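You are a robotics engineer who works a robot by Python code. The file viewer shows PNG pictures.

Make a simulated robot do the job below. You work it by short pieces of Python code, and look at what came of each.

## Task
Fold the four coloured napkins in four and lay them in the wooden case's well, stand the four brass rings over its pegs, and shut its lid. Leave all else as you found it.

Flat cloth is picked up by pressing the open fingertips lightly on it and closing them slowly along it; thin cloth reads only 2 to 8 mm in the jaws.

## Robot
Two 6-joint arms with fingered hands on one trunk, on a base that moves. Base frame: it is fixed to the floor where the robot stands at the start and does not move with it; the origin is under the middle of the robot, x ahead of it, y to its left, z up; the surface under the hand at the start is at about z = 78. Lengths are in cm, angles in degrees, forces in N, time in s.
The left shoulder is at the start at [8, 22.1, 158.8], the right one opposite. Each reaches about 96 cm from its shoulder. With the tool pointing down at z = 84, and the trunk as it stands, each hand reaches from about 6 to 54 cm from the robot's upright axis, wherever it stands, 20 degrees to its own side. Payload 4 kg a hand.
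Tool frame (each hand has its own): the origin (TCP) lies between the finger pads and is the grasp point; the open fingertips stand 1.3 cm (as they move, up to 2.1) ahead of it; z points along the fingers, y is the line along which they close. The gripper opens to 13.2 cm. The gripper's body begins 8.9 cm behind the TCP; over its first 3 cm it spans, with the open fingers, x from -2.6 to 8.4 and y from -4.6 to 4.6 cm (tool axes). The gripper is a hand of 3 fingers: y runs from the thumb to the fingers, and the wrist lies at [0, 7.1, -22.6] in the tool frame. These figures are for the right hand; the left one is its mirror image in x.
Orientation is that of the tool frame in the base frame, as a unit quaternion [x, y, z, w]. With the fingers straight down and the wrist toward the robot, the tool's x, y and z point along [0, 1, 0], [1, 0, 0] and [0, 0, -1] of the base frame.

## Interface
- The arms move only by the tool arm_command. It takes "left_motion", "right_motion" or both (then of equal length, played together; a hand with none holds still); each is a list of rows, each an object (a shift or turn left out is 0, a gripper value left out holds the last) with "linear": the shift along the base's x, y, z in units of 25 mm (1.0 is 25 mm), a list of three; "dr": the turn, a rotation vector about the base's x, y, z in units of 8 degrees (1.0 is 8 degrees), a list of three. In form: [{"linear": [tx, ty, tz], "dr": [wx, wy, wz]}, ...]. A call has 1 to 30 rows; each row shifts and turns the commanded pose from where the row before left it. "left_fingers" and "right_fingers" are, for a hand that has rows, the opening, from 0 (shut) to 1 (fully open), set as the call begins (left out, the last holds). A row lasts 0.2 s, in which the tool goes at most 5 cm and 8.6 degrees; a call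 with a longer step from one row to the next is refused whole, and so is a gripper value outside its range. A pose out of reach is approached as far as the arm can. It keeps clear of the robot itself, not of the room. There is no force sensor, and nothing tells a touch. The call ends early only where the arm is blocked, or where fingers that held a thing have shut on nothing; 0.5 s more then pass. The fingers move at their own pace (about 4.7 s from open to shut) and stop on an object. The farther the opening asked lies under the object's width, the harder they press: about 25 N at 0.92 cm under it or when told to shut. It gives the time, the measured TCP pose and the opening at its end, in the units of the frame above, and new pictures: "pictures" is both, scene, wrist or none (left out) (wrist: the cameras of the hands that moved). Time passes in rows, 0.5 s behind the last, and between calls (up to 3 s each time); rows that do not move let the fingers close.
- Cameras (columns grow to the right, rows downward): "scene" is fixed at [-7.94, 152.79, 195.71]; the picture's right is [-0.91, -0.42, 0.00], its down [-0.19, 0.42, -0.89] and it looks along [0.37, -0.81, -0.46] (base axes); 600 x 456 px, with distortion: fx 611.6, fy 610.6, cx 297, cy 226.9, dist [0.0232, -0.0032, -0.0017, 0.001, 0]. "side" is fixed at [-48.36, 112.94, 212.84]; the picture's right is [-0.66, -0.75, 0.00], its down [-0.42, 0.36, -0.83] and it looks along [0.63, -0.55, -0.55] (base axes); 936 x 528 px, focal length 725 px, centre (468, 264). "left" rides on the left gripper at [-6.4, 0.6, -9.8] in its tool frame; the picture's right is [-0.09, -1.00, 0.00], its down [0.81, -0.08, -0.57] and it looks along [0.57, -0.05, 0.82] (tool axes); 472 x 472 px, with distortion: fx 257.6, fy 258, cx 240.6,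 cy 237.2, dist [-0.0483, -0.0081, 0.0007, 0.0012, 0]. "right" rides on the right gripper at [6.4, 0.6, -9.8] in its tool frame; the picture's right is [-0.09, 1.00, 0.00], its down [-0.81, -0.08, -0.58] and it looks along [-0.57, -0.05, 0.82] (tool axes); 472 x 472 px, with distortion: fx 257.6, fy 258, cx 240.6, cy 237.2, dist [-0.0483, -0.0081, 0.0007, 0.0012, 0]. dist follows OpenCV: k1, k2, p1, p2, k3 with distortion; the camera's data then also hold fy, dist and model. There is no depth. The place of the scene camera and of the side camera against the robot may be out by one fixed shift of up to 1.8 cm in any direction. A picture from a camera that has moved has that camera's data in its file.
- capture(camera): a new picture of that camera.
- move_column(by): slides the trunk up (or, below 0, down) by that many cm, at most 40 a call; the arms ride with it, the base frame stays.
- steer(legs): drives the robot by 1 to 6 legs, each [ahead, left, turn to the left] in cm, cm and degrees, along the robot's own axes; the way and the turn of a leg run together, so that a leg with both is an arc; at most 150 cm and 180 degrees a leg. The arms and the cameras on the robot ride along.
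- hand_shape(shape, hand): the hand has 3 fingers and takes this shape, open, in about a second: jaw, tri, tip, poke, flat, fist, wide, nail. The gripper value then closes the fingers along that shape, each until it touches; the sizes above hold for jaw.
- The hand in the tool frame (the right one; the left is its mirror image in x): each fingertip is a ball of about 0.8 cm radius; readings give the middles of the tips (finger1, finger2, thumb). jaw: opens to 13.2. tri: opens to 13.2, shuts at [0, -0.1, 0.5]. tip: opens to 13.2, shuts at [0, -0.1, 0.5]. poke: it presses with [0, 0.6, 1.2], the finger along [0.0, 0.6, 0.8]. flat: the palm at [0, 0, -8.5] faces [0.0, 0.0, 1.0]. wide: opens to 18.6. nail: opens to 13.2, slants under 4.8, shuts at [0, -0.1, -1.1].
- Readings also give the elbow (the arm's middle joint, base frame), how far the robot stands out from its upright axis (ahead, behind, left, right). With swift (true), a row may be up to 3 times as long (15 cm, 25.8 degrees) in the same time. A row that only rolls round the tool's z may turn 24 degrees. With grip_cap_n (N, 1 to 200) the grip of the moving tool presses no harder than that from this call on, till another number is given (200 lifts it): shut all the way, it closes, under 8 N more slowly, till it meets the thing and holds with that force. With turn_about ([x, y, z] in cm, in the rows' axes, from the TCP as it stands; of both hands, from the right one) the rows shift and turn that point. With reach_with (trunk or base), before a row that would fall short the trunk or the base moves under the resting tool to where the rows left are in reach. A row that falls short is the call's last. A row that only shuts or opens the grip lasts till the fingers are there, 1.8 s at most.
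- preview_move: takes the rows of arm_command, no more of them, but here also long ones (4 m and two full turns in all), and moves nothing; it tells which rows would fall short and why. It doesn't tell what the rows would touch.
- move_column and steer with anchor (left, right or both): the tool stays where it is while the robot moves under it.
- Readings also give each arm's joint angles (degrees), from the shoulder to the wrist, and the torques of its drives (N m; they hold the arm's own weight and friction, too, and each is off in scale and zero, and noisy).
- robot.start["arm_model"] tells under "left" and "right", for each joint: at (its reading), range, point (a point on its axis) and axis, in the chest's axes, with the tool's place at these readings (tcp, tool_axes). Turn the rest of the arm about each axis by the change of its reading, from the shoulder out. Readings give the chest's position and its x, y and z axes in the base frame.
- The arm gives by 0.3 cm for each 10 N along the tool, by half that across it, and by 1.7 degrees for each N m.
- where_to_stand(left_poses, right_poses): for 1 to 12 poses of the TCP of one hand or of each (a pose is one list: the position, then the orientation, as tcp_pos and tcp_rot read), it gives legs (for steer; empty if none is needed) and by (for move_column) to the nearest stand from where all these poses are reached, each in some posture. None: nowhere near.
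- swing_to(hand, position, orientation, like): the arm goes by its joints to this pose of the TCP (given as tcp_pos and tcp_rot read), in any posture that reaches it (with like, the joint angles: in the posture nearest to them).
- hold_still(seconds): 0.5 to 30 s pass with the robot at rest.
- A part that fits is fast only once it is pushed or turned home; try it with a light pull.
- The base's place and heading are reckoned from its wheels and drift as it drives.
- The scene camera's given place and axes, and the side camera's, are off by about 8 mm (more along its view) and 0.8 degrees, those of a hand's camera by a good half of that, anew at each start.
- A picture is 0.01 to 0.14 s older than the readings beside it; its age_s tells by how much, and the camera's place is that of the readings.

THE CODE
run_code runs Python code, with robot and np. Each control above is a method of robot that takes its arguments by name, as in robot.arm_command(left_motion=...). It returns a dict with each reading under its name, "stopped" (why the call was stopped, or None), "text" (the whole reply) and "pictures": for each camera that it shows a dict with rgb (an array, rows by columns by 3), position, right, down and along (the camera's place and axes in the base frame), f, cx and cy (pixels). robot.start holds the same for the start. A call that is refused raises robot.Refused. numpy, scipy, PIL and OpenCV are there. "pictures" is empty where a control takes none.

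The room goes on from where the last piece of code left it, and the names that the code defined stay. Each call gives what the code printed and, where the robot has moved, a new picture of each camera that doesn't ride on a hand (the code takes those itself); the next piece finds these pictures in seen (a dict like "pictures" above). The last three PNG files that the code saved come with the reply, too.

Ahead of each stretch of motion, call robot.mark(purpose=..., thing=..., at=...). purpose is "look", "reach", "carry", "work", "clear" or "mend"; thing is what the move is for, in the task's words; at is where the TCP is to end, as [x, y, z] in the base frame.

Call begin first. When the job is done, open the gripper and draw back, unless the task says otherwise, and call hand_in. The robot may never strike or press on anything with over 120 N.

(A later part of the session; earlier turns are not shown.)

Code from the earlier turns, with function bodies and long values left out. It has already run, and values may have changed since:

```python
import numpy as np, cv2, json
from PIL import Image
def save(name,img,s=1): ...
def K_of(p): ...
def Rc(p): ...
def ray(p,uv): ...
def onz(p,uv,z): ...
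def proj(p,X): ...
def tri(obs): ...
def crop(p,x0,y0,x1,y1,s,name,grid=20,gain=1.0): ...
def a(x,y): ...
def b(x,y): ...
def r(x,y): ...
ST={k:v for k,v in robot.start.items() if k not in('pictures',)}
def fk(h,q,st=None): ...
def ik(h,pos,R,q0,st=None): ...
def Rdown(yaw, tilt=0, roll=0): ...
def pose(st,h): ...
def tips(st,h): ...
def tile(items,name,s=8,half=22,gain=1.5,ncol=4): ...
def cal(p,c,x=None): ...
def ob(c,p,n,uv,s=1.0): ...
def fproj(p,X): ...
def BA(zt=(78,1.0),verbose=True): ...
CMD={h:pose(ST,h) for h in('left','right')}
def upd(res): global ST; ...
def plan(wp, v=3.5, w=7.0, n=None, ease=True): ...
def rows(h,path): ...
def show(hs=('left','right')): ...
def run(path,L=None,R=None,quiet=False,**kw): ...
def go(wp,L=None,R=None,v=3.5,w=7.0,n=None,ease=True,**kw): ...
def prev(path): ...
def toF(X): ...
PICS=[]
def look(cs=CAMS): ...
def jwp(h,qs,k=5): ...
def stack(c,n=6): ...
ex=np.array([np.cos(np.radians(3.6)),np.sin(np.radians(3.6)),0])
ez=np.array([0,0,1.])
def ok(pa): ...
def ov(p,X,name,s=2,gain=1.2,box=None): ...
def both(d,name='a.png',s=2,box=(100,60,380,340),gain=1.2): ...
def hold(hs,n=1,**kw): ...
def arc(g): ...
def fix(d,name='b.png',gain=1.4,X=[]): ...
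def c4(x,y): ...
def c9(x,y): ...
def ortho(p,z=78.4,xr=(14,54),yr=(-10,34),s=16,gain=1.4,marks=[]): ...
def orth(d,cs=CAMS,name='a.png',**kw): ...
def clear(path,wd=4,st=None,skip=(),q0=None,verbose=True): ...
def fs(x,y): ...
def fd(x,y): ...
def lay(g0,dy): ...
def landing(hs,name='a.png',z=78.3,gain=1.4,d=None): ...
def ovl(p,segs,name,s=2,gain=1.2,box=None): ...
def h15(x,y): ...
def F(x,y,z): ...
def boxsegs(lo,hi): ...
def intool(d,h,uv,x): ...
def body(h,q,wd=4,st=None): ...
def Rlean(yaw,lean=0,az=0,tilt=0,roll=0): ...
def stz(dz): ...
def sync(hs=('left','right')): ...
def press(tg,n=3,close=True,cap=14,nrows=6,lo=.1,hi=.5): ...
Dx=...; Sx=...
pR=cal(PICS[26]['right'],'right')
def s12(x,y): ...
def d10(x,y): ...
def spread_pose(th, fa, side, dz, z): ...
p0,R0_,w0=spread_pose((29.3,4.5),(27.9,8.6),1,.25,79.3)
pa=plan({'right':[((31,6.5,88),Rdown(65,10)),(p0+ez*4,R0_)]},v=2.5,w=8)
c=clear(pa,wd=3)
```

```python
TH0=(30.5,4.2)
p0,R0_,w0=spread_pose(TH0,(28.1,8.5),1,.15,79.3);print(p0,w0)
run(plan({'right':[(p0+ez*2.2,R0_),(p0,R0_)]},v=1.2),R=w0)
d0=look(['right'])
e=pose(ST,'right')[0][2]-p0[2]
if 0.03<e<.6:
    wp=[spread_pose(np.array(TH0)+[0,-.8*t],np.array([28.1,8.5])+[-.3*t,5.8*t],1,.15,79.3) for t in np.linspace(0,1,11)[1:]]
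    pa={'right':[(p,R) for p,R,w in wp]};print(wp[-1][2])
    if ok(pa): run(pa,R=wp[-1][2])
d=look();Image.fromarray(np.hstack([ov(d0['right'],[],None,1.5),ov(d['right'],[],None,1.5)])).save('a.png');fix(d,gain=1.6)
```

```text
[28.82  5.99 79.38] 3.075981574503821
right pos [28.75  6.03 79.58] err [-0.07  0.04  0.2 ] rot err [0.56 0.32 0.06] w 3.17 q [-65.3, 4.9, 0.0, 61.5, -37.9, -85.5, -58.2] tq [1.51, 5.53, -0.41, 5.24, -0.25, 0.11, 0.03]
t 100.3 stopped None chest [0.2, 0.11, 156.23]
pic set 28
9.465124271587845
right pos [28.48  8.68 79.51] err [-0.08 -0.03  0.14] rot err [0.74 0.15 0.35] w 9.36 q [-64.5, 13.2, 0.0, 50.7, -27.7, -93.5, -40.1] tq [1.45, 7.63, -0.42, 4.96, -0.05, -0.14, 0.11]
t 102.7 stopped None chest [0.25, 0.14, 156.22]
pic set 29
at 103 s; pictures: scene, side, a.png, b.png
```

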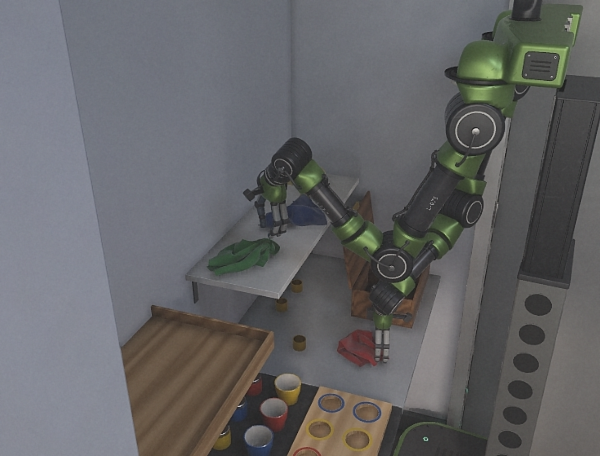

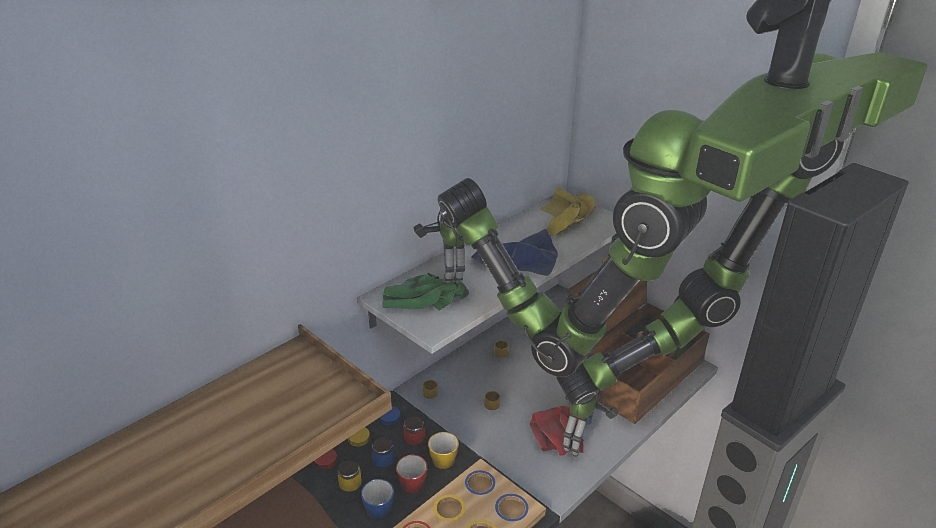

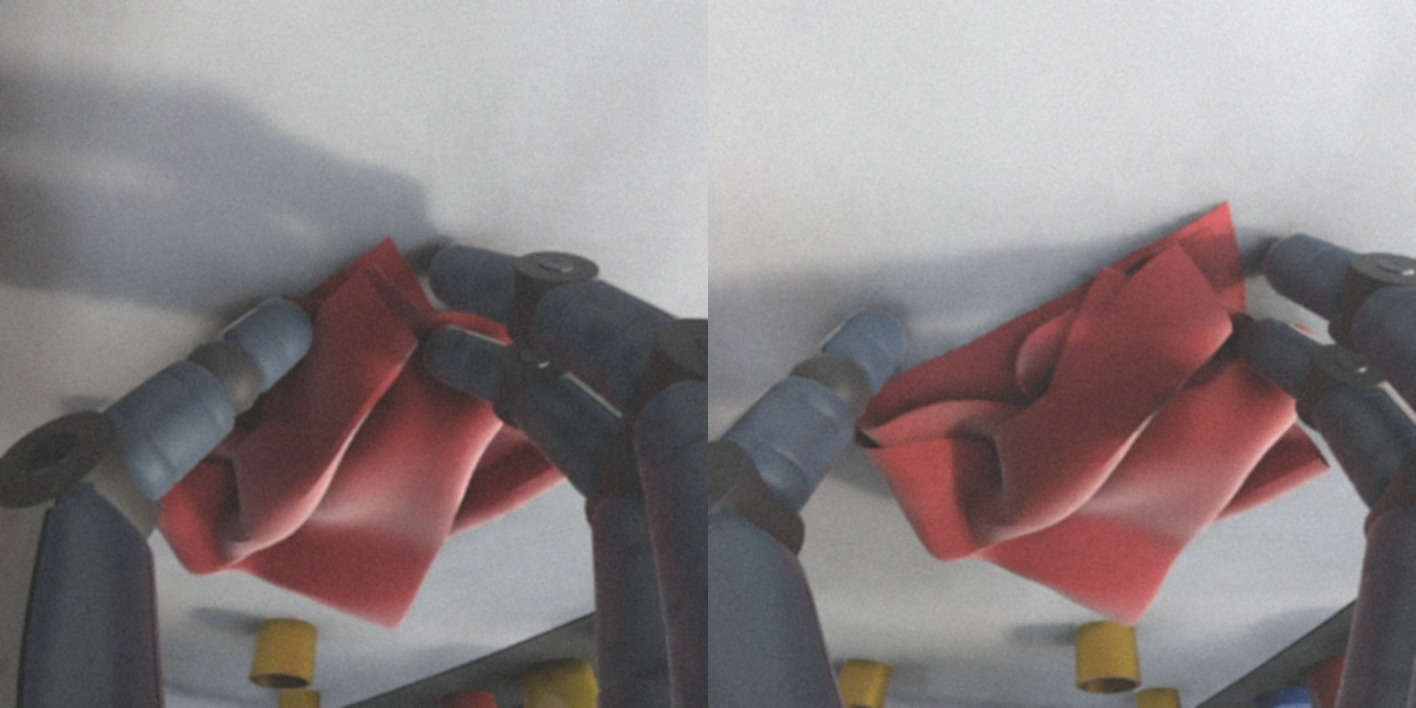

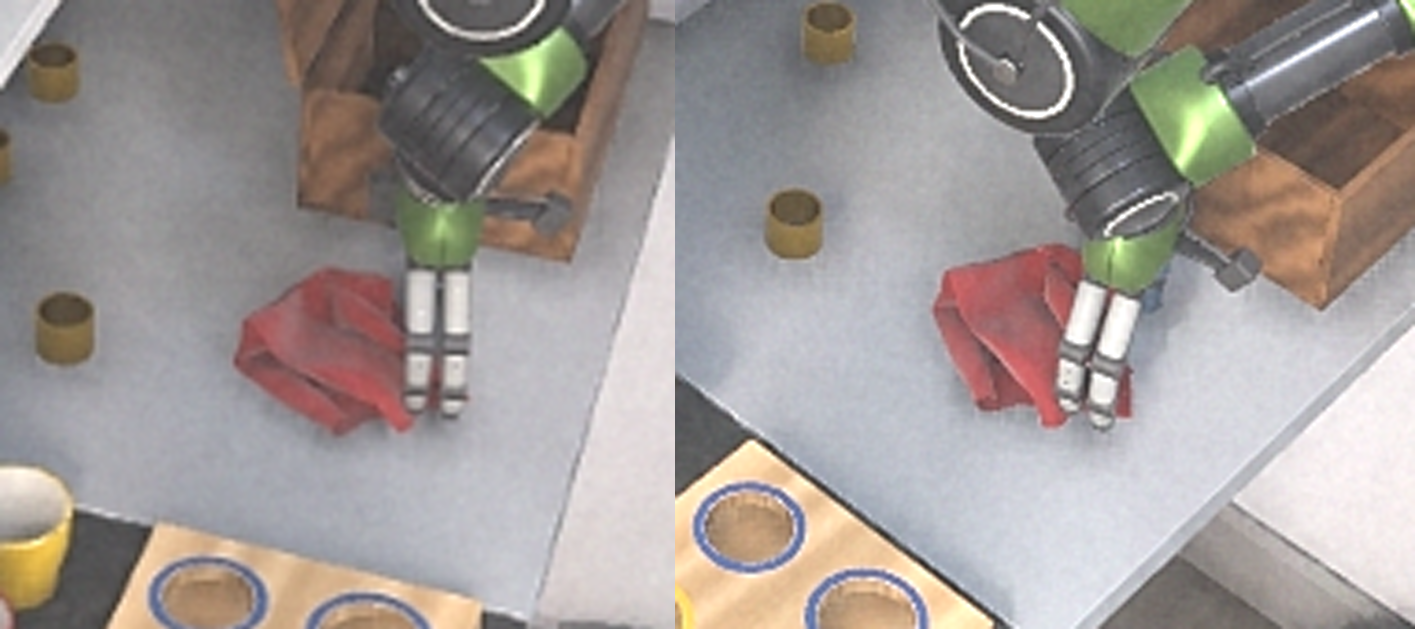

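```python
def pair(c,psi,half=4.7,roll=5,tilt=0):
    # cameras outward; returns poses for left,right
    R=Rdown(psi);xa=R[:,0];c=np.array(c,float)
    return {'left':(c-xa*half,Rdown(psi,tilt,roll)),'right':(c+xa*half,Rdown(psi,tilt,-roll))}
def ikm(h,p,R,st=None,n=14,seed=0):
    rng=np.random.default_rng(seed);sol=[]
    for i in range(n):
        q0=[rng.uniform(-40,40),10,0,80,rng.uniform(-150,150),rng.uniform(-100,100),rng.uniform(-170,170)]
        q,e=ik(h,np.array(p,float),R,q0,st)
        if e<.05 and not any(np.abs(q-s).max()<2 for s in sol): sol.append(q)
    return sol
for nm,c in[('table',(33.5,10,79.3)),('up',(33,8,94)),('over wall',(34,-8,103)),('well start',F(39,-17,92)),('well end',F(30,-17,83))]:
    for psi in(184,170):
        pp=pair(c,psi)
        print(nm,psi,{h:[s.round(0).tolist() for s in ikm(h,*pp[h],n=8)] for h in pp})
print(pair((33.5,10,79.3),184)['left'][0],fk('left',ikm('left',*pair((33.5,10,79.3),184)['left'])[0])[2][5])
```

```text
table 184 {'left': [[-18.0, -22.0, 0.0, 86.0, -23.0, -27.0, -139.0], [-18.0, -22.0, 0.0, 86.0, 157.0, 27.0, 41.0]], 'right': [[-53.0, -4.0, 0.0, 71.0, -40.0, -43.0, -105.0], [-53.0, -4.0, 0.0, 71.0, 140.0, 43.0, 75.0]]}
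table 170 {'left': [], 'right': [[-57.0, -3.0, 0.0, 70.0, -44.0, -54.0, -89.0], [-57.0, -3.0, 0.0, 70.0, 136.0, 54.0, 91.0]]}
up 184 {'left': [[-24.0, -29.0, 0.0, 117.0, -18.0, -51.0, -143.0], [-24.0, -29.0, 0.0, 117.0, 162.0, 51.0, 37.0]], 'right': [[-51.0, -13.0, 0.0, 106.0, -29.0, -63.0, -125.0], [-51.0, -13.0, 0.0, 106.0, 151.0, 63.0, 55.0]]}
up 170 {'left': [[-18.0, -27.0, 0.0, 116.0, -2.0, -48.0, -169.0]], 'right': [[-56.0, -12.0, 0.0, 105.0, -36.0, -73.0, -108.0], [-56.0, -12.0, 0.0, 105.0, 144.0, 73.0, 72.0]]}
over wall 184 {'left': [[-52.0, -11.0, 0.0, 119.0, -30.0, -81.0, -124.0], [-52.0, -11.0, 0.0, 119.0, 150.0, 81.0, 56.0]], 'right': [[-20.0, -27.0, 0.0, 130.0, -7.0, -64.0, -162.0]]}
over wall 170 {'left': [[-48.0, -11.0, 0.0, 119.0, -21.0, -73.0, -141.0], [-48.0, -11.0, 0.0, 119.0, 159.0, 73.0, 39.0]], 'right': [[-26.0, -28.0, 0.0, 131.0, -20.0, -68.0, -140.0], [-26.0, -28.0, 0.0, 131.0, 160.0, 68.0, 39.0]]}
well start 184 {'left': [[-51.0, 1.0, 0.0, 88.0, -33.0, -64.0, -115.0], [-51.0, 1.0, 0.0, 88.0, 147.0, 64.0, 65.0]], 'right': []}
well start 170 {'left': [[-47.0, 1.0, 0.0, 88.0, -24.0, -56.0, -133.0], [-47.0, 1.0, 0.0, 88.0, 156.0, 56.0, 47.0]], 'right': [[-6.0, -21.0, 0.0, 108.0, -9.0, -48.0, -159.0]]}
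well end 184 {'left': [[-63.0, -2.0, 0.0, 75.0, -41.0, -59.0, -94.0], [-63.0, -2.0, 0.0, 75.0, 139.0, 59.0, 86.0]], 'right': [[-0.0, -28.0, 0.0, 97.0, 13.0, -30.0, 170.0]]}
well end 170 {'left': [[-59.0, -3.0, 0.0, 77.0, -36.0, -48.0, -111.0], [-59.0, -3.0, 0.0, 77.0, 144.0, 48.0, 69.0]], 'right': [[-7.0, -30.0, 0.0, 98.0, -15.0, -29.0, -150.0]]}
[33.17 14.69 79.3 ] [ 25.98  16.17 101.78]
at 103 s; pictures: none, as the robot has not moved
```

```python
robot.mark(purpose='mend',thing='red napkin, end of the first fold',at=[28.5,14,79.5])
p0=CMD['right'][0]
pa=plan({'right':[(p0+ez*3.5,Rdown(96)),((28,9,85),Rdown(30,3)),((28,11,86),Rdown(-40,3)),((29,13,86),Rdown(-90))]},v=3,w=8.2)
c=clear(pa,wd=7);print(c)
if c>1 and ok(pa):
    run(pa,R=4)
    d=look();ov(d['right'],[],'c.png',2,1.2)
    Sx=cal(stack('scene'),'scene');Dx=cal(stack('side'),'side')
    Image.fromarray(np.hstack([ov(Sx,[],None,12,1.6,(335,322,393,370)),ov(Dx,[],None,10.47,1.6,(522,401,590,456))[:576]])).save('b.png')
    orth(d,cs=['scene','side','right'],xr=(20,48),yr=(-2,26),s=22,z=79)
```

```text
right 29 rows ikerr 0.0 qend [-53.  -3.   0.  82.  30. -50. 129.] maxdq 7.0 {}
between arms (7.8, 'fore', 'wrist', 3)
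6.693030791636263
right pos [28.93 13.   86.05] err [-0.07  0.    0.05] rot err [-0.57  0.46  0.34] w 4.0 q [-53.4, -2.5, 0.0, 82.3, 29.9, -50.6, 129.9] tq [0.65, 5.93, -0.58, 8.87, 0.33, 0.4, 0.07]
t 109.0 stopped None chest [0.29, 0.13, 156.22]
pic set 30
at 109 s; pictures: scene, side, c.png, b.png, a.png
```

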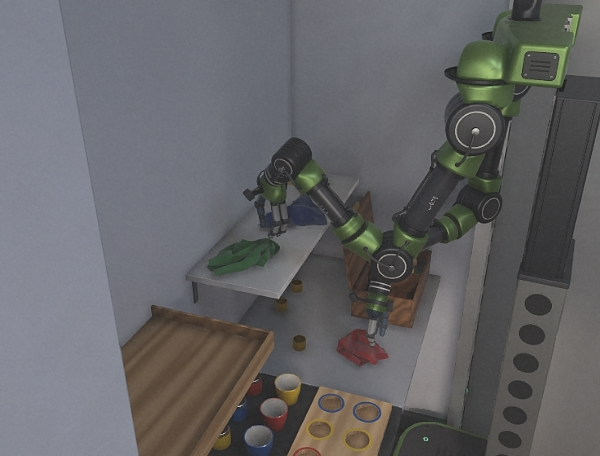

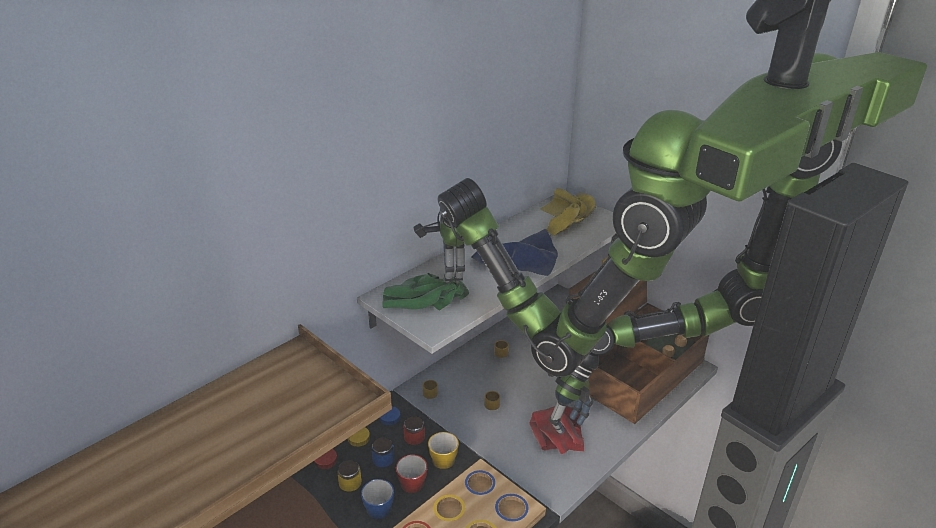

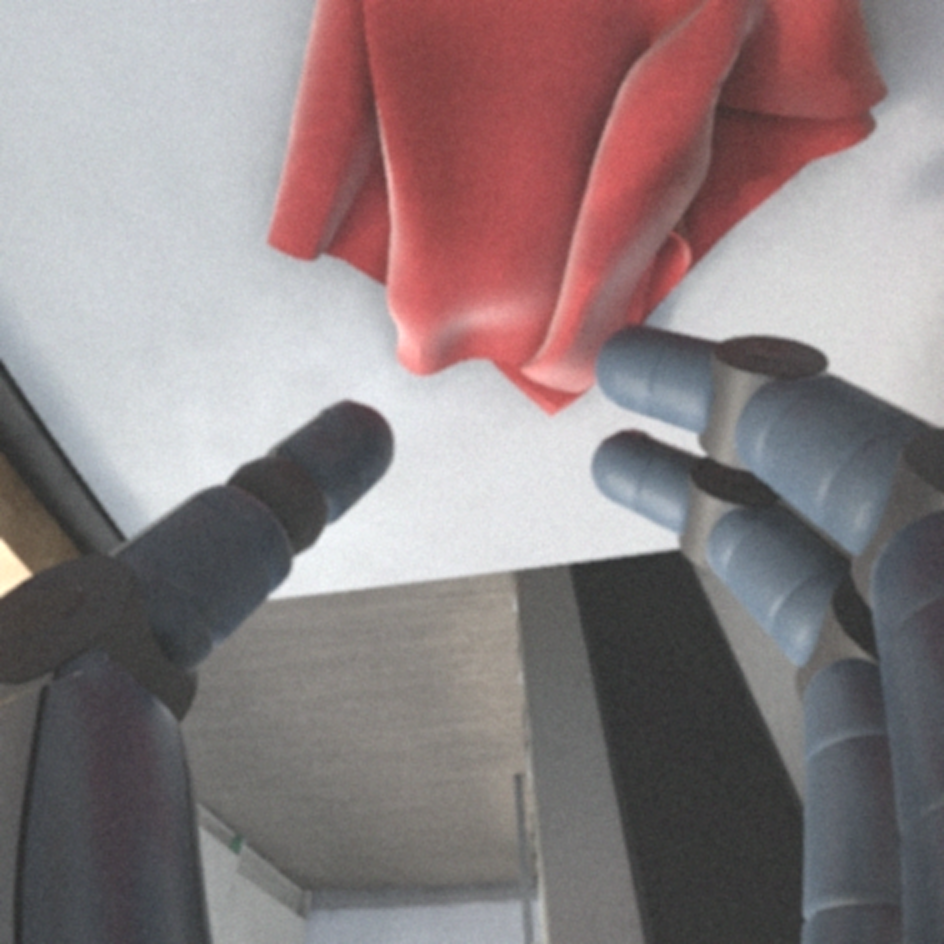

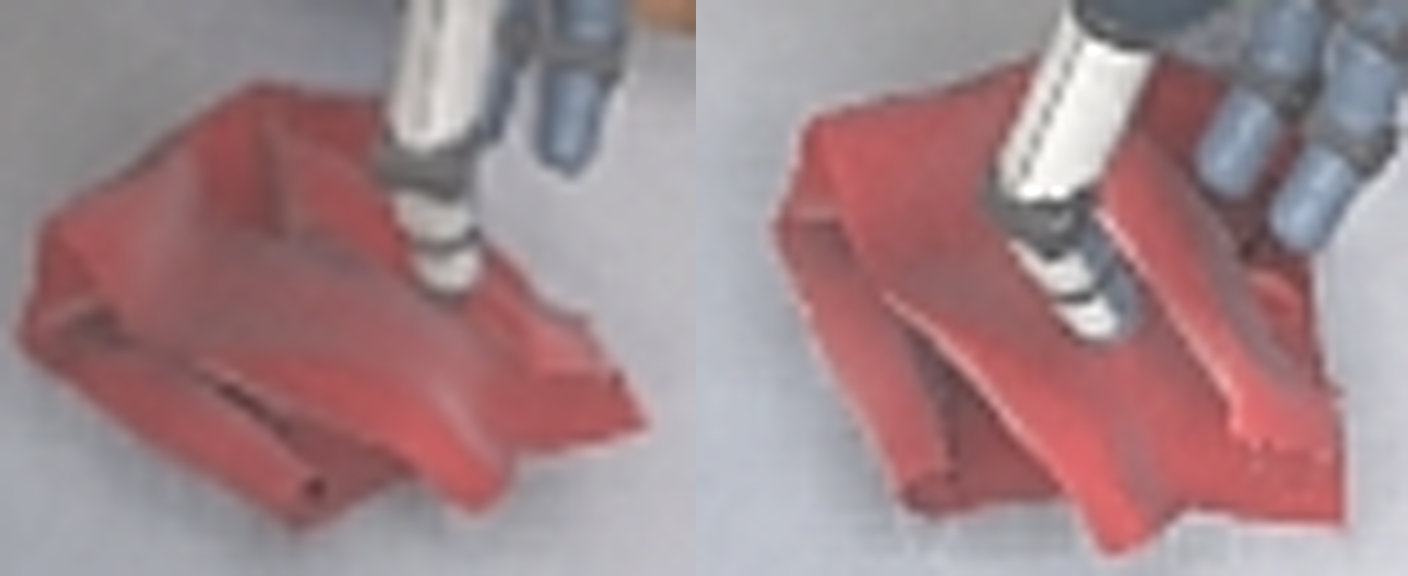

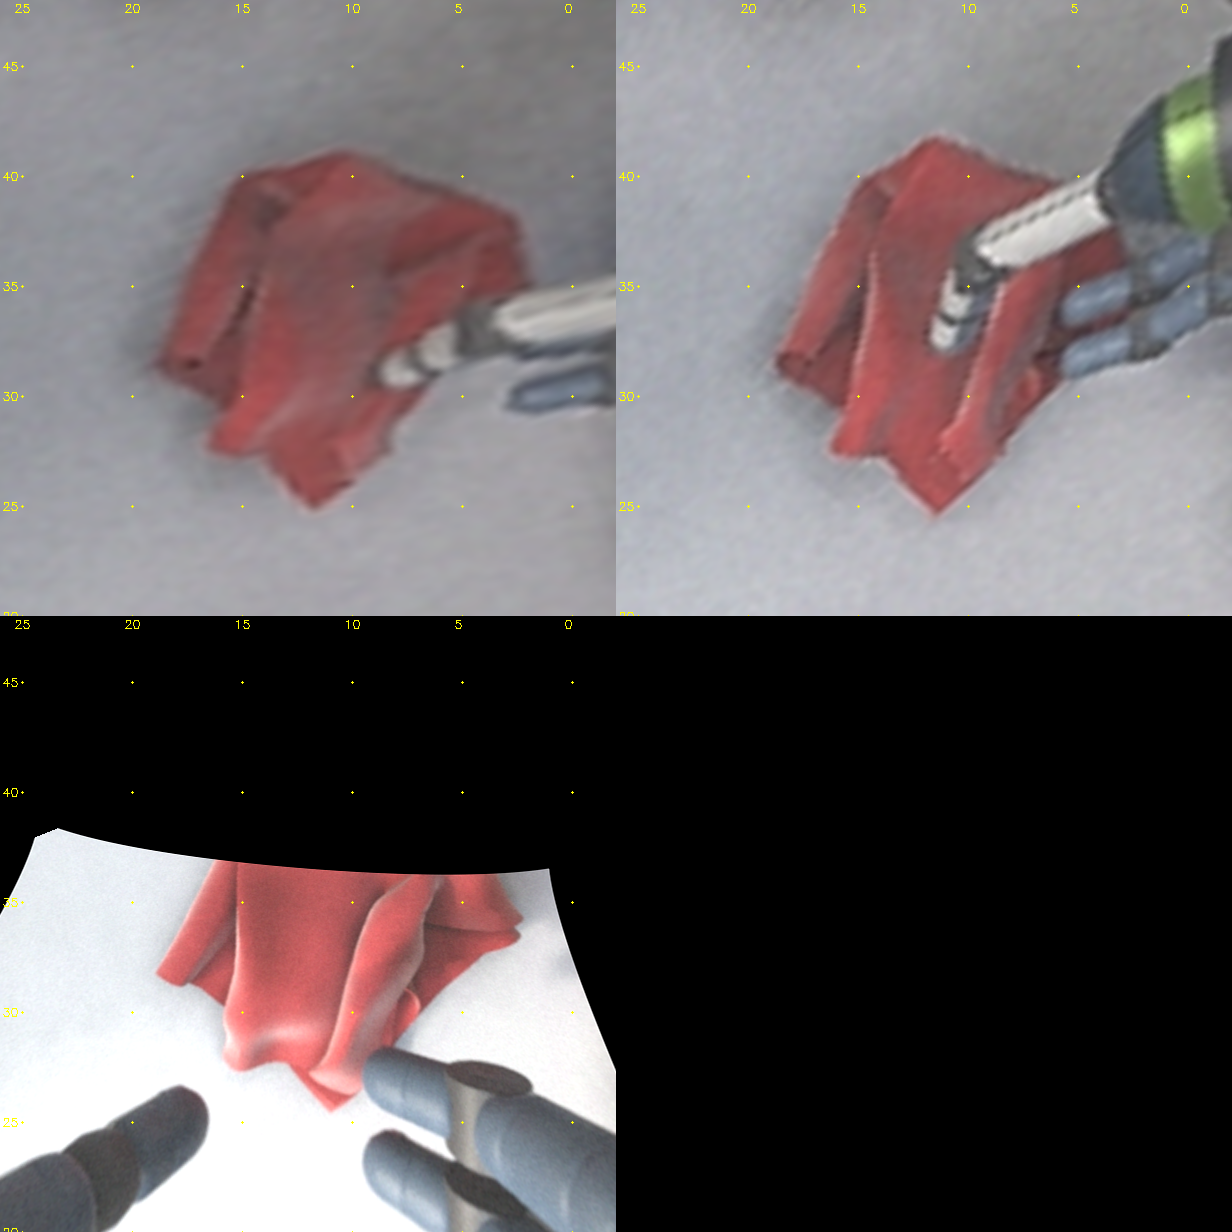

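```python
pR=cal(PICS[30]['right'],'right')
def d10(x,y): return (522+(x-696)/10.47-.5,401+y/10.47-.5)
for n,obs in {'P tip':[(pR,r(400,362)),(Sx,s12(470,512)),(Dx,d10(1112,553))],'P tip top':[(pR,r(425,373)),(Sx,s12(505,485)),(Dx,d10(1160,535))],
 'valley':[(pR,r(490,360)),(Sx,s12(513,455)),(Dx,d10(1180,510))],'corner':[(pR,r(553,414)),(Sx,s12(650,428)),(Dx,d10(1343,524))],
 'Q low':[(pR,r(268,240)),(Sx,s12(292,530)),(Dx,d10(905,500))],'Q top':[(pR,r(318,259)),(Sx,s12(325,470)),(Dx,d10(953,470))]}.items(): print(n,*tri(obs))
# left edge of the top flap: intersect right-camera rays with the side camera's edge
def edge3(pa_,uva,pb_,polyb,zr=(78,86)):
    o,v=ray(pa_,uva);zs=np.linspace(*zr,200);X=o+np.outer((zs-o[2])/v[2],v);uv=proj(pb_,X)
    pb=np.vstack([np.linspace(polyb[i],polyb[i+1],40) for i in range(len(polyb)-1)])
    dd=np.linalg.norm(uv[:,None]-pb[None],axis=2).min(1);i=dd.argmin();return X[i],round(float(dd[i]),2)
pb=[d10(885,293),d10(950,345),d10(1030,445),d10(1075,520),d10(1100,552)]
for uv in[(390,310),(388,270),(390,220),(378,130)]: print(edge3(pR,r(*uv),Dx,pb))
```

```text
P tip [27.8  15.91 78.58] [0.1, 0.18, 0.08]
P tip top [27.32 14.99 78.88] [0.1, 0.1, 0.19]
valley [27.65 13.2  78.31] [0.36, 0.09, 0.28]
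corner [25.04 10.83 78.21] [0.04, 0.06, 0.03]
Q low [31.69 18.8  79.  ] [0.2, 0.19, 0.15]
Q top [31.29 17.43 79.65] [0.05, 0.12, 0.11]
(array([29.59, 15.8 , 79.13]), 0.05)
(array([30.84, 15.57, 79.57]), 0.07)
(array([32.12, 15.28, 79.61]), 0.07)
(array([34.18, 15.14, 80.09]), 0.02)
at 109 s; pictures: none, as the robot has not moved
```

```python
g=np.array([29.6,14.9,79.68]);Rg=Rdown(-92)
pa=plan({'right':[(g+ez*2.5,Rg),(g,Rg)]},v=1.8)
if ok(pa):
    run(pa,R=3.0); d0=look(['right'])
    hold(['right'],4,R=0,grip_cap_n=14);print(ST['right_fingertips'])
    d=look();Image.fromarray(np.hstack([ov(d0['right'],[],None,2.5,1.2,(100,40,380,320)),ov(d['right'],[],None,2.5,1.2,(100,40,380,320))])).save('a.png')
```

```text
right pos [29.49 14.83 79.76] err [-0.11 -0.07  0.08] rot err [-0.68  0.47  0.17] w 3.1 q [-54.7, 4.4, 0.0, 63.0, 34.6, -38.4, 124.6] tq [0.91, 6.79, -0.5, 7.61, 0.34, 0.37, -0.05]
t 110.5 stopped None chest [0.29, 0.14, 156.22]
pic set 31
right pos [29.51 14.84 79.85] err [-0.09 -0.06  0.17] rot err [-0.68  0.36  0.17] w 0.0 q [-54.7, 4.3, 0.0, 63.2, 34.5, -38.5, 124.7] tq [0.98, 6.43, -0.3, 6.83, 0.3, 0.21, -0.01]
t 113.4 stopped None chest [0.27, 0.12, 156.22]
[[1.18, 0.55, 0.67], [-1.13, 0.53, 0.67], [0.0, -0.47, 0.46]]
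pic set 32
at 113 s; pictures: scene, side, a.png
```

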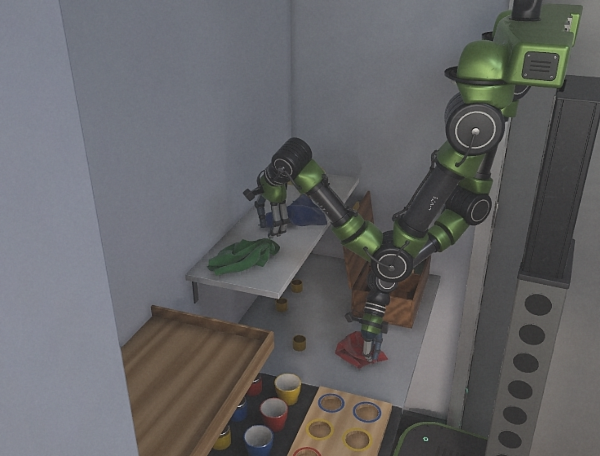

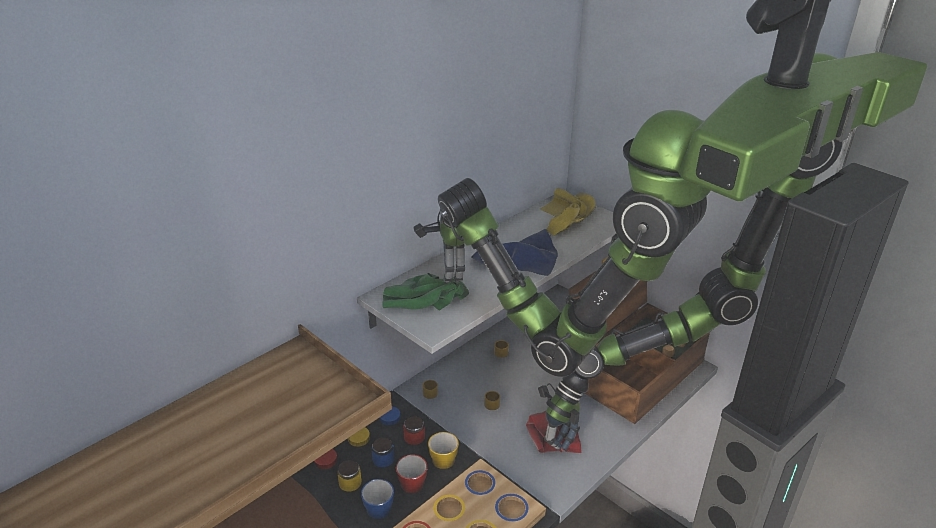

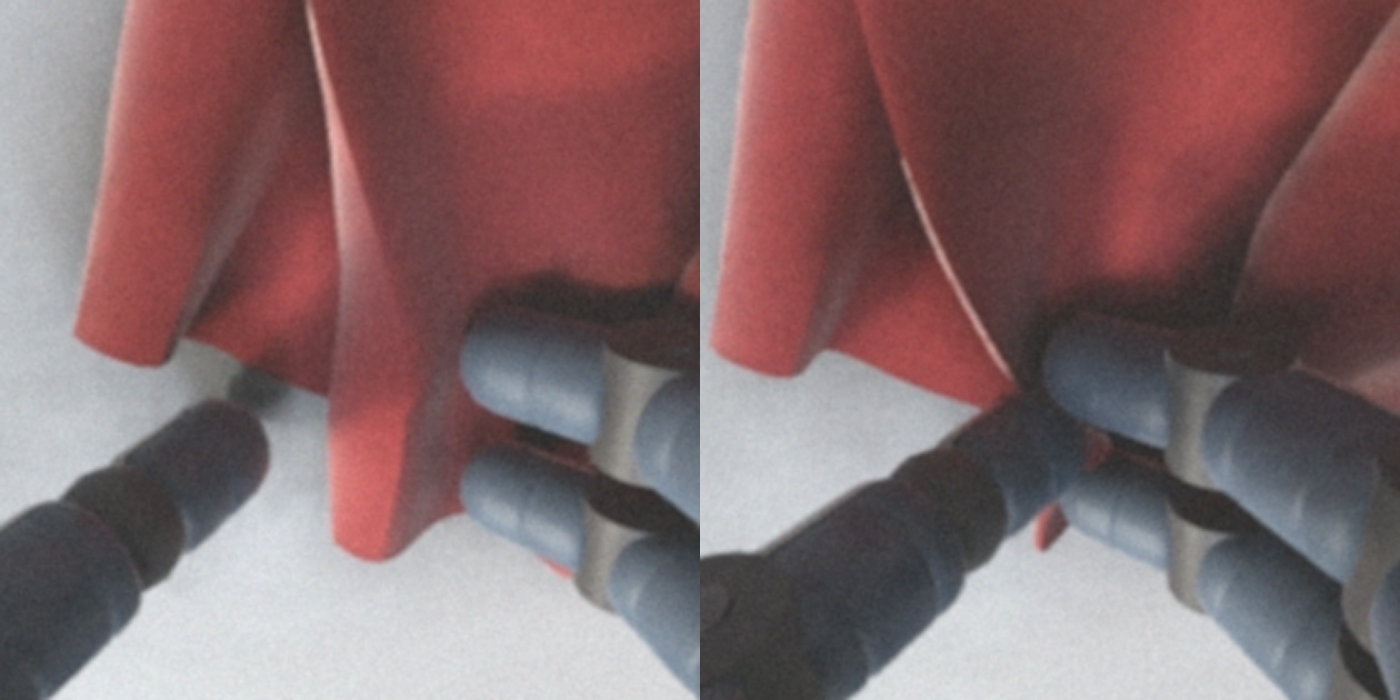

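```python
wl=[((42,29,121),Rlean(135,20)),((35,28,106),Rlean(105,18)),((32.5,21,86),Rdown(72))]
pl=plan({'left':wl},v=4.0,w=7.5);N=len(pl['left'])
pr=plan({'right':[((30.5,14.5,84),Rdown(-88)),((34,9,90),Rdown(-75)),((35,4.5,91.5),Rdown(-65))]},n=N-5);pr['right']+=[pr['right'][-1]]*5
pa={**pl,**pr}
c=clear(pa,wd={'left':4,'right':0});print(c)
if c>1 and ok(pa):
    run(pa,L=3.2)
    d=look();both(d,s=1.5,box=(0,0,472,472),gain=1.3,name='c.png');fix(d,gain=1.6);orth(d,cs=['scene','left'],xr=(20,48),yr=(0,28),s=22,z=79)
```

```text
left 16 rows ikerr 0.0 qend [  12.  -14.    0.   93.   34. -100.   59.] maxdq 11.0 {}
right 16 rows ikerr 0.0 qend [-34.  -3.   0.  91.  40. -83.  96.] maxdq 5.0 {'lid_hi': (3.6, 'wrist', 15)}
between arms (7.5, 'tb', 'tb', 15)
3.5666579458615724
left pos [32.53 21.   86.  ] err [0.03 0.   0.  ] rot err [-0.26 -0.19  0.17] w 3.06 q [12.2, -14.5, 0.0, 93.3, 34.7, -99.4, 59.3] tq [0.91, 3.37, 0.9, 7.05, 0.14, -0.25, 0.14]
right pos [34.92  4.45 91.52] err [-0.08 -0.05  0.02] rot err [-0.45 -0.1  -0.04] w 0.0 q [-34.3, -2.9, 0.0, 91.9, 39.1, -83.4, 96.6] tq [1.0, 5.9, -0.49, 8.84, 0.62, 0.06, 0.0]
t 117.8 stopped None chest [0.19, 0.06, 156.22]
pic set 33
at 118 s; pictures: scene, side, c.png, b.png, a.png
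```

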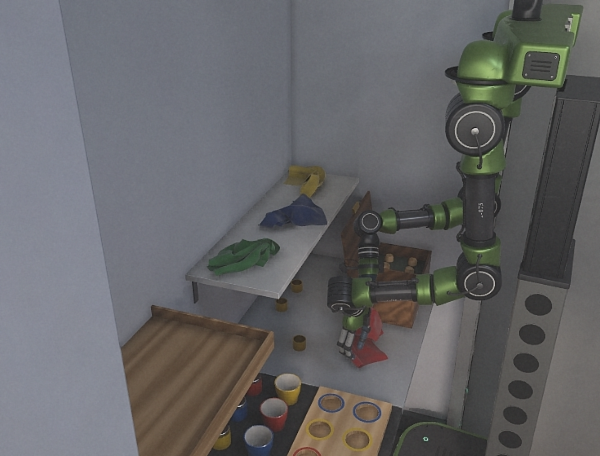

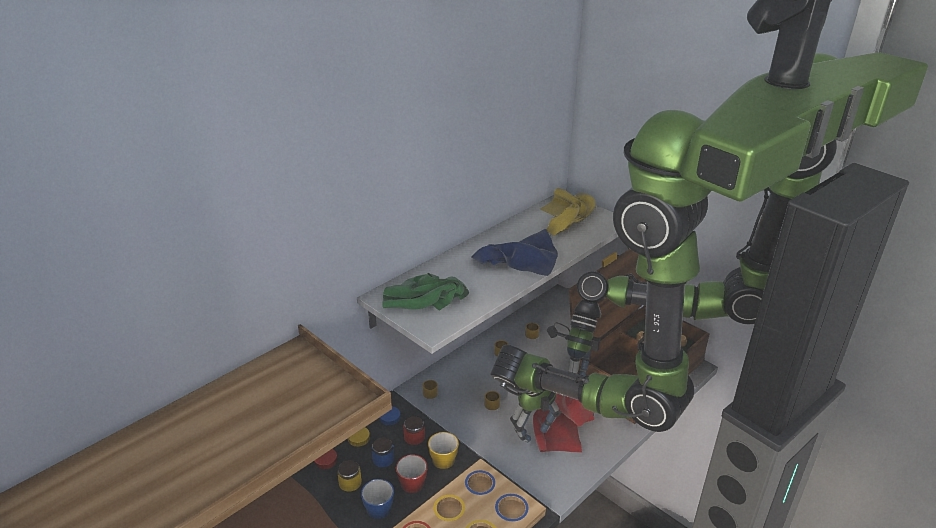

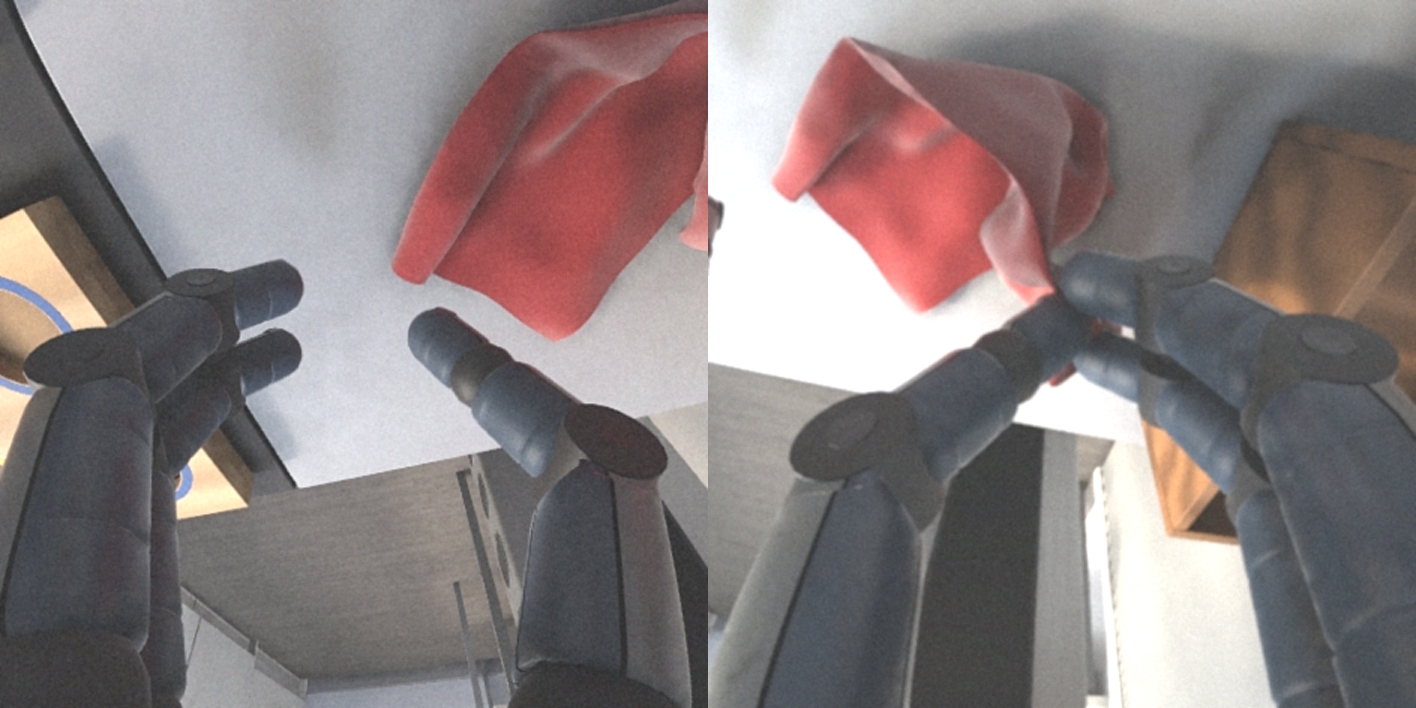

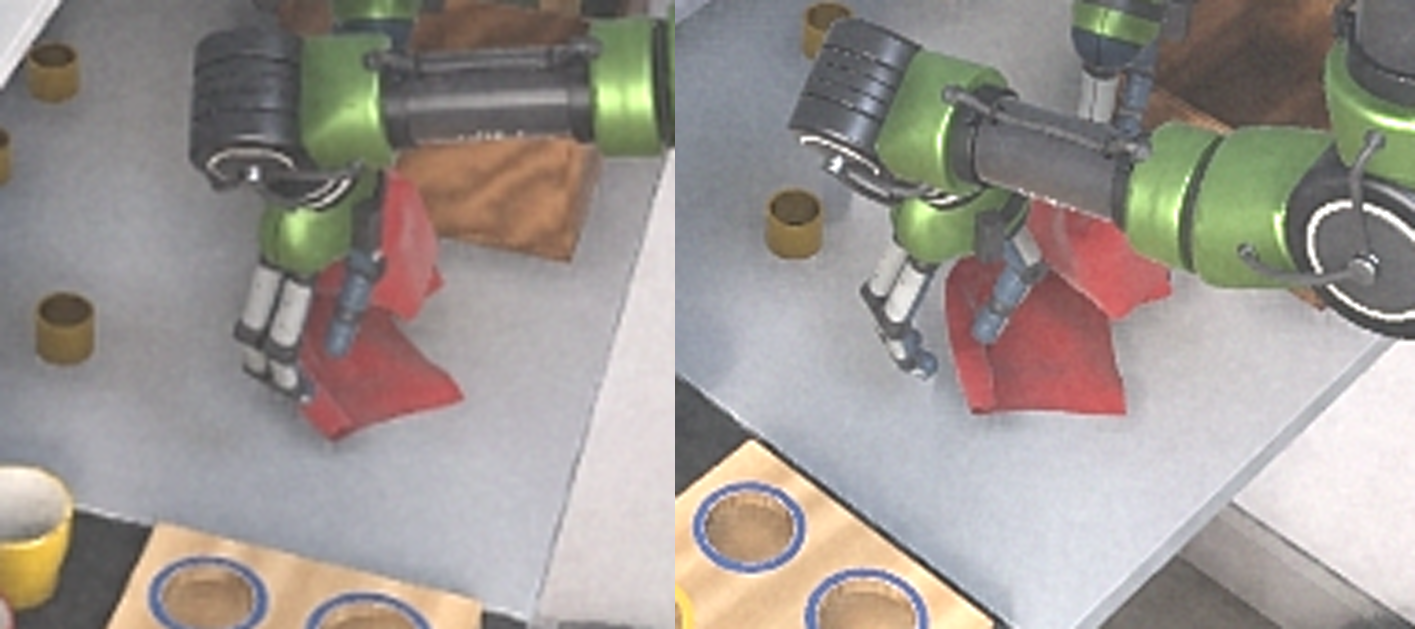

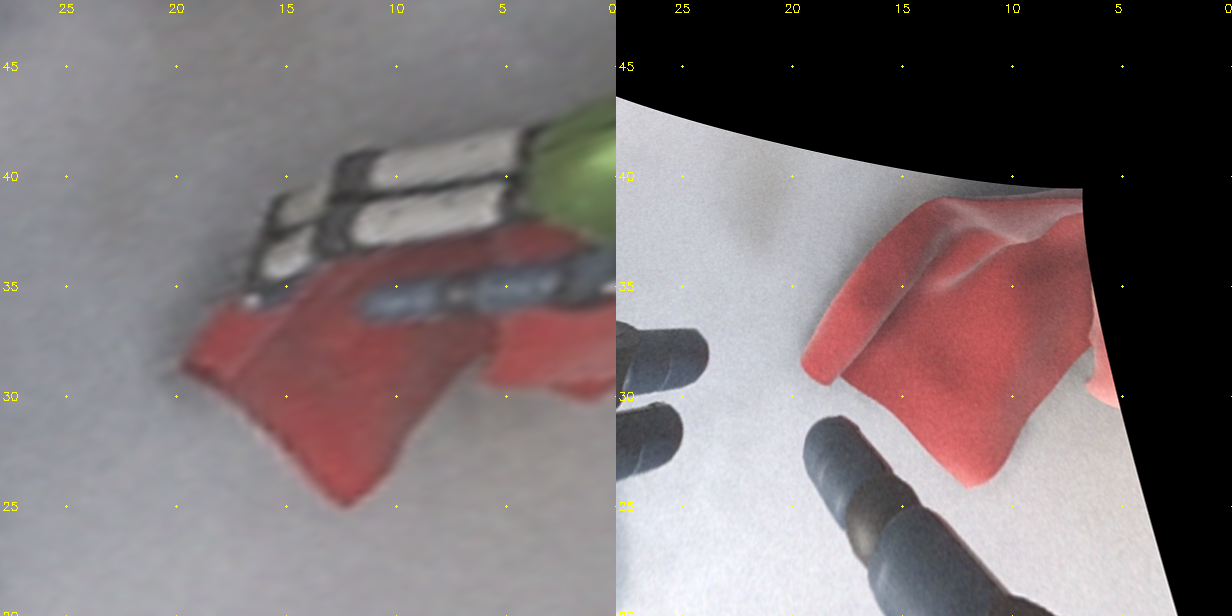

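```python
g=np.array([32.9,17.5,79.42]);Rg=Rdown(62)
pa=plan({'left':[(g+ez*2.6+[0,.6,0],Rg),(g,Rg)]},v=1.8)
c=clear(pa,wd=3)
if c>1 and ok(pa):
    run(pa,L=2.7); d0=look(['left'])
    hold(['left'],4,L=0,grip_cap_n=14);print(ST['left_fingertips'])
    d=look();Image.fromarray(np.hstack([ov(d0['left'],[],None,2.5,1.4,(100,40,380,320)),ov(d['left'],[],None,2.5,1.4,(100,40,380,320))])).save('a.png')
```

```text
left 6 rows ikerr 0.0 qend [  3.  -8.   0.  76.  33. -91.  52.] maxdq 4.0 {}
between arms (4.5, 'flange', 'tb', 4)
left pos [32.92 17.47 79.49] err [ 0.02 -0.03  0.07] rot err [-0.25 -0.06  0.34] w 2.81 q [3.5, -8.9, 0.0, 76.6, 33.6, -90.9, 52.2] tq [1.0, 3.63, 0.72, 6.08, 0.11, -0.28, 0.21]
t 119.5 stopped None chest [0.17, 0.06, 156.22]
pic set 34
left pos [32.95 17.47 79.55] err [ 0.05 -0.03  0.13] rot err [-0.25 -0.06  0.34] w 0.0 q [3.5, -8.9, 0.0, 76.7, 33.6, -91.0, 52.2] tq [0.62, 2.86, 0.49, 5.75, -0.06, -0.12, 0.24]
t 122.1 stopped None chest [0.18, 0.04, 156.22]
[[-1.26, 0.4, 0.6], [1.17, 0.46, 0.62], [-0.03, -1.14, 0.38]]
pic set 35
at 122 s; pictures: scene, side, a.png
```

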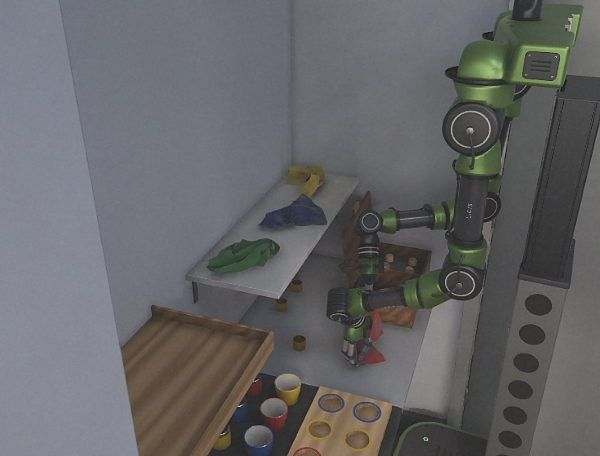

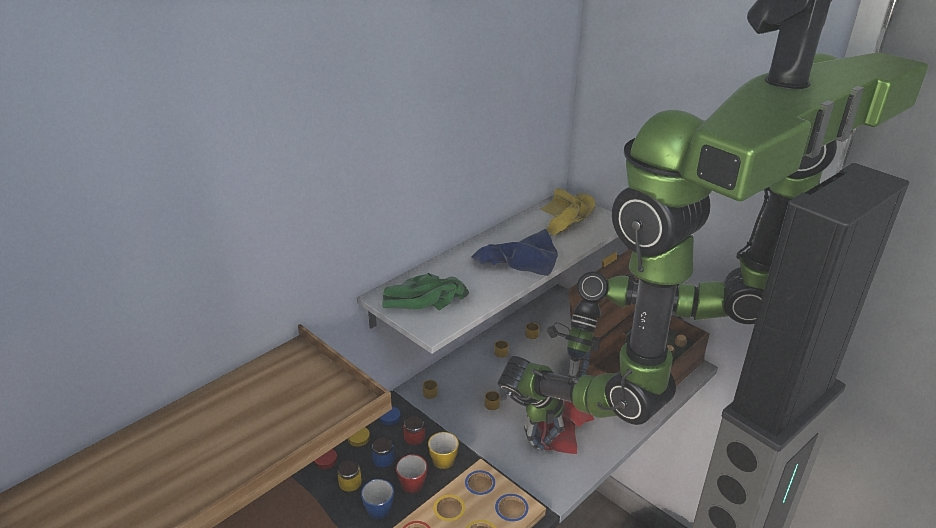

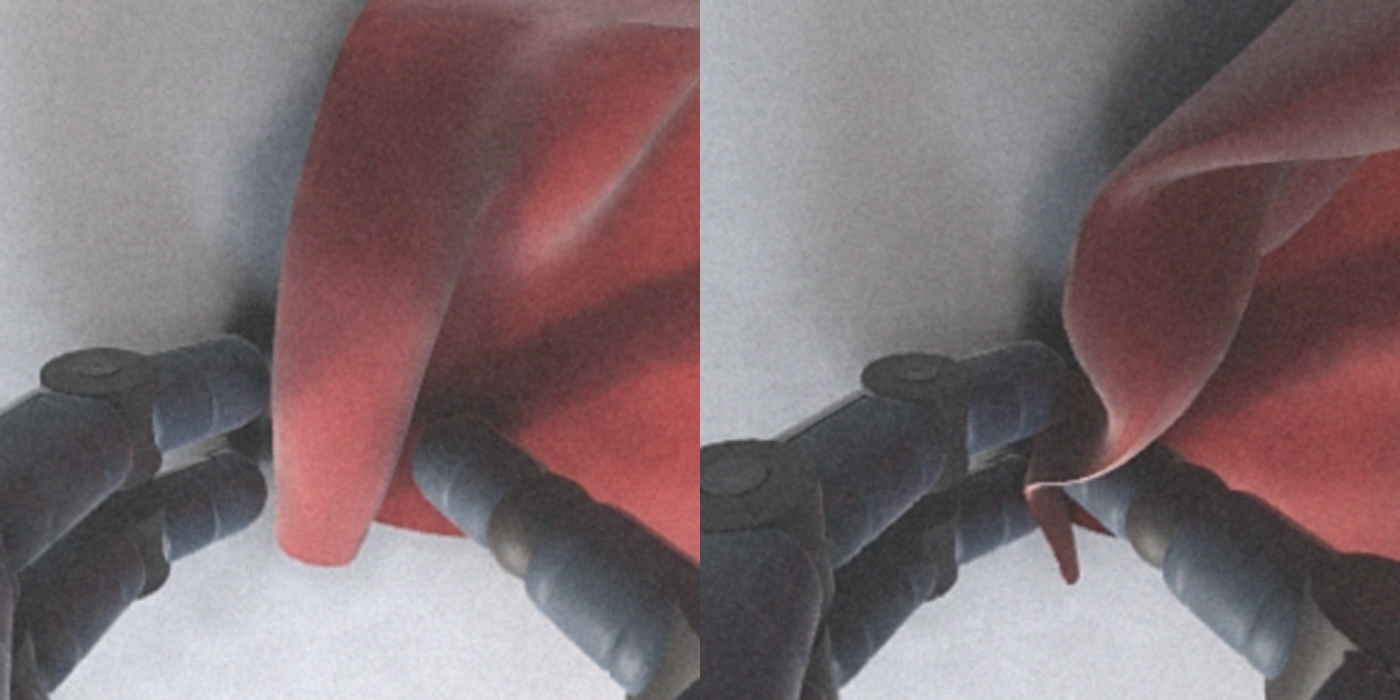

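```python
pa=plan({'left':[((32,20,86),Rdown(45,5)),((30,25.2,97),Rdown(4,22))],'right':[((33.5,3.5,93),Rdown(-40,10)),((31.6,2.2,97),Rdown(4,22))]},v=2.5)
c=clear(pa,wd=0)
if c>1 and ok(pa):
    run(pa)
    d=look();both(d,s=1.5,box=(0,0,472,472),gain=1.3,name='c.png');fix(d,gain=1.6);print(ST['left_fingertips'],ST['right_fingertips'])
```

```text
left 13 rows ikerr 0.0 qend [   9.  -28.    0.  123.   -2. -113.   -5.] maxdq 8.0 {}
right 13 rows ikerr 0.0 qend [ -48.   -8.    0.  108.   13. -112.   48.] maxdq 5.0 {'lid_hi': (3.9, 'wrist', 0)}
between arms (3.5, 'cam', 'cam', 7)
left pos [29.97 25.1  97.03] err [-0.03 -0.1   0.03] rot err [-0.28  0.12 -0.01] w 0.0 q [8.3, -27.8, 0.0, 123.1, -1.3, -113.3, -4.7] tq [1.47, -1.11, 0.64, 8.43, -1.79, 0.04, 0.8]
right pos [31.49  2.32 97.08] err [-0.11  0.12  0.08] rot err [-0.17 -0.36  0.34] w 0.0 q [-48.6, -8.8, 0.0, 108.6, 13.1, -112.2, 47.9] tq [2.12, 2.85, -0.56, 7.23, -1.08, -1.13, 0.65]
t 125.3 stopped None chest [0.11, 0.05, 156.22]
pic set 36
[[-1.2, 0.23, 0.62], [1.27, 0.51, 0.42], [-0.03, -0.85, 0.39]] [[1.18, 0.4, 0.5], [-1.13, 0.53, 0.67], [0.0, -0.52, 0.39]]
at 126 s; pictures: scene, side, c.png, b.png
```

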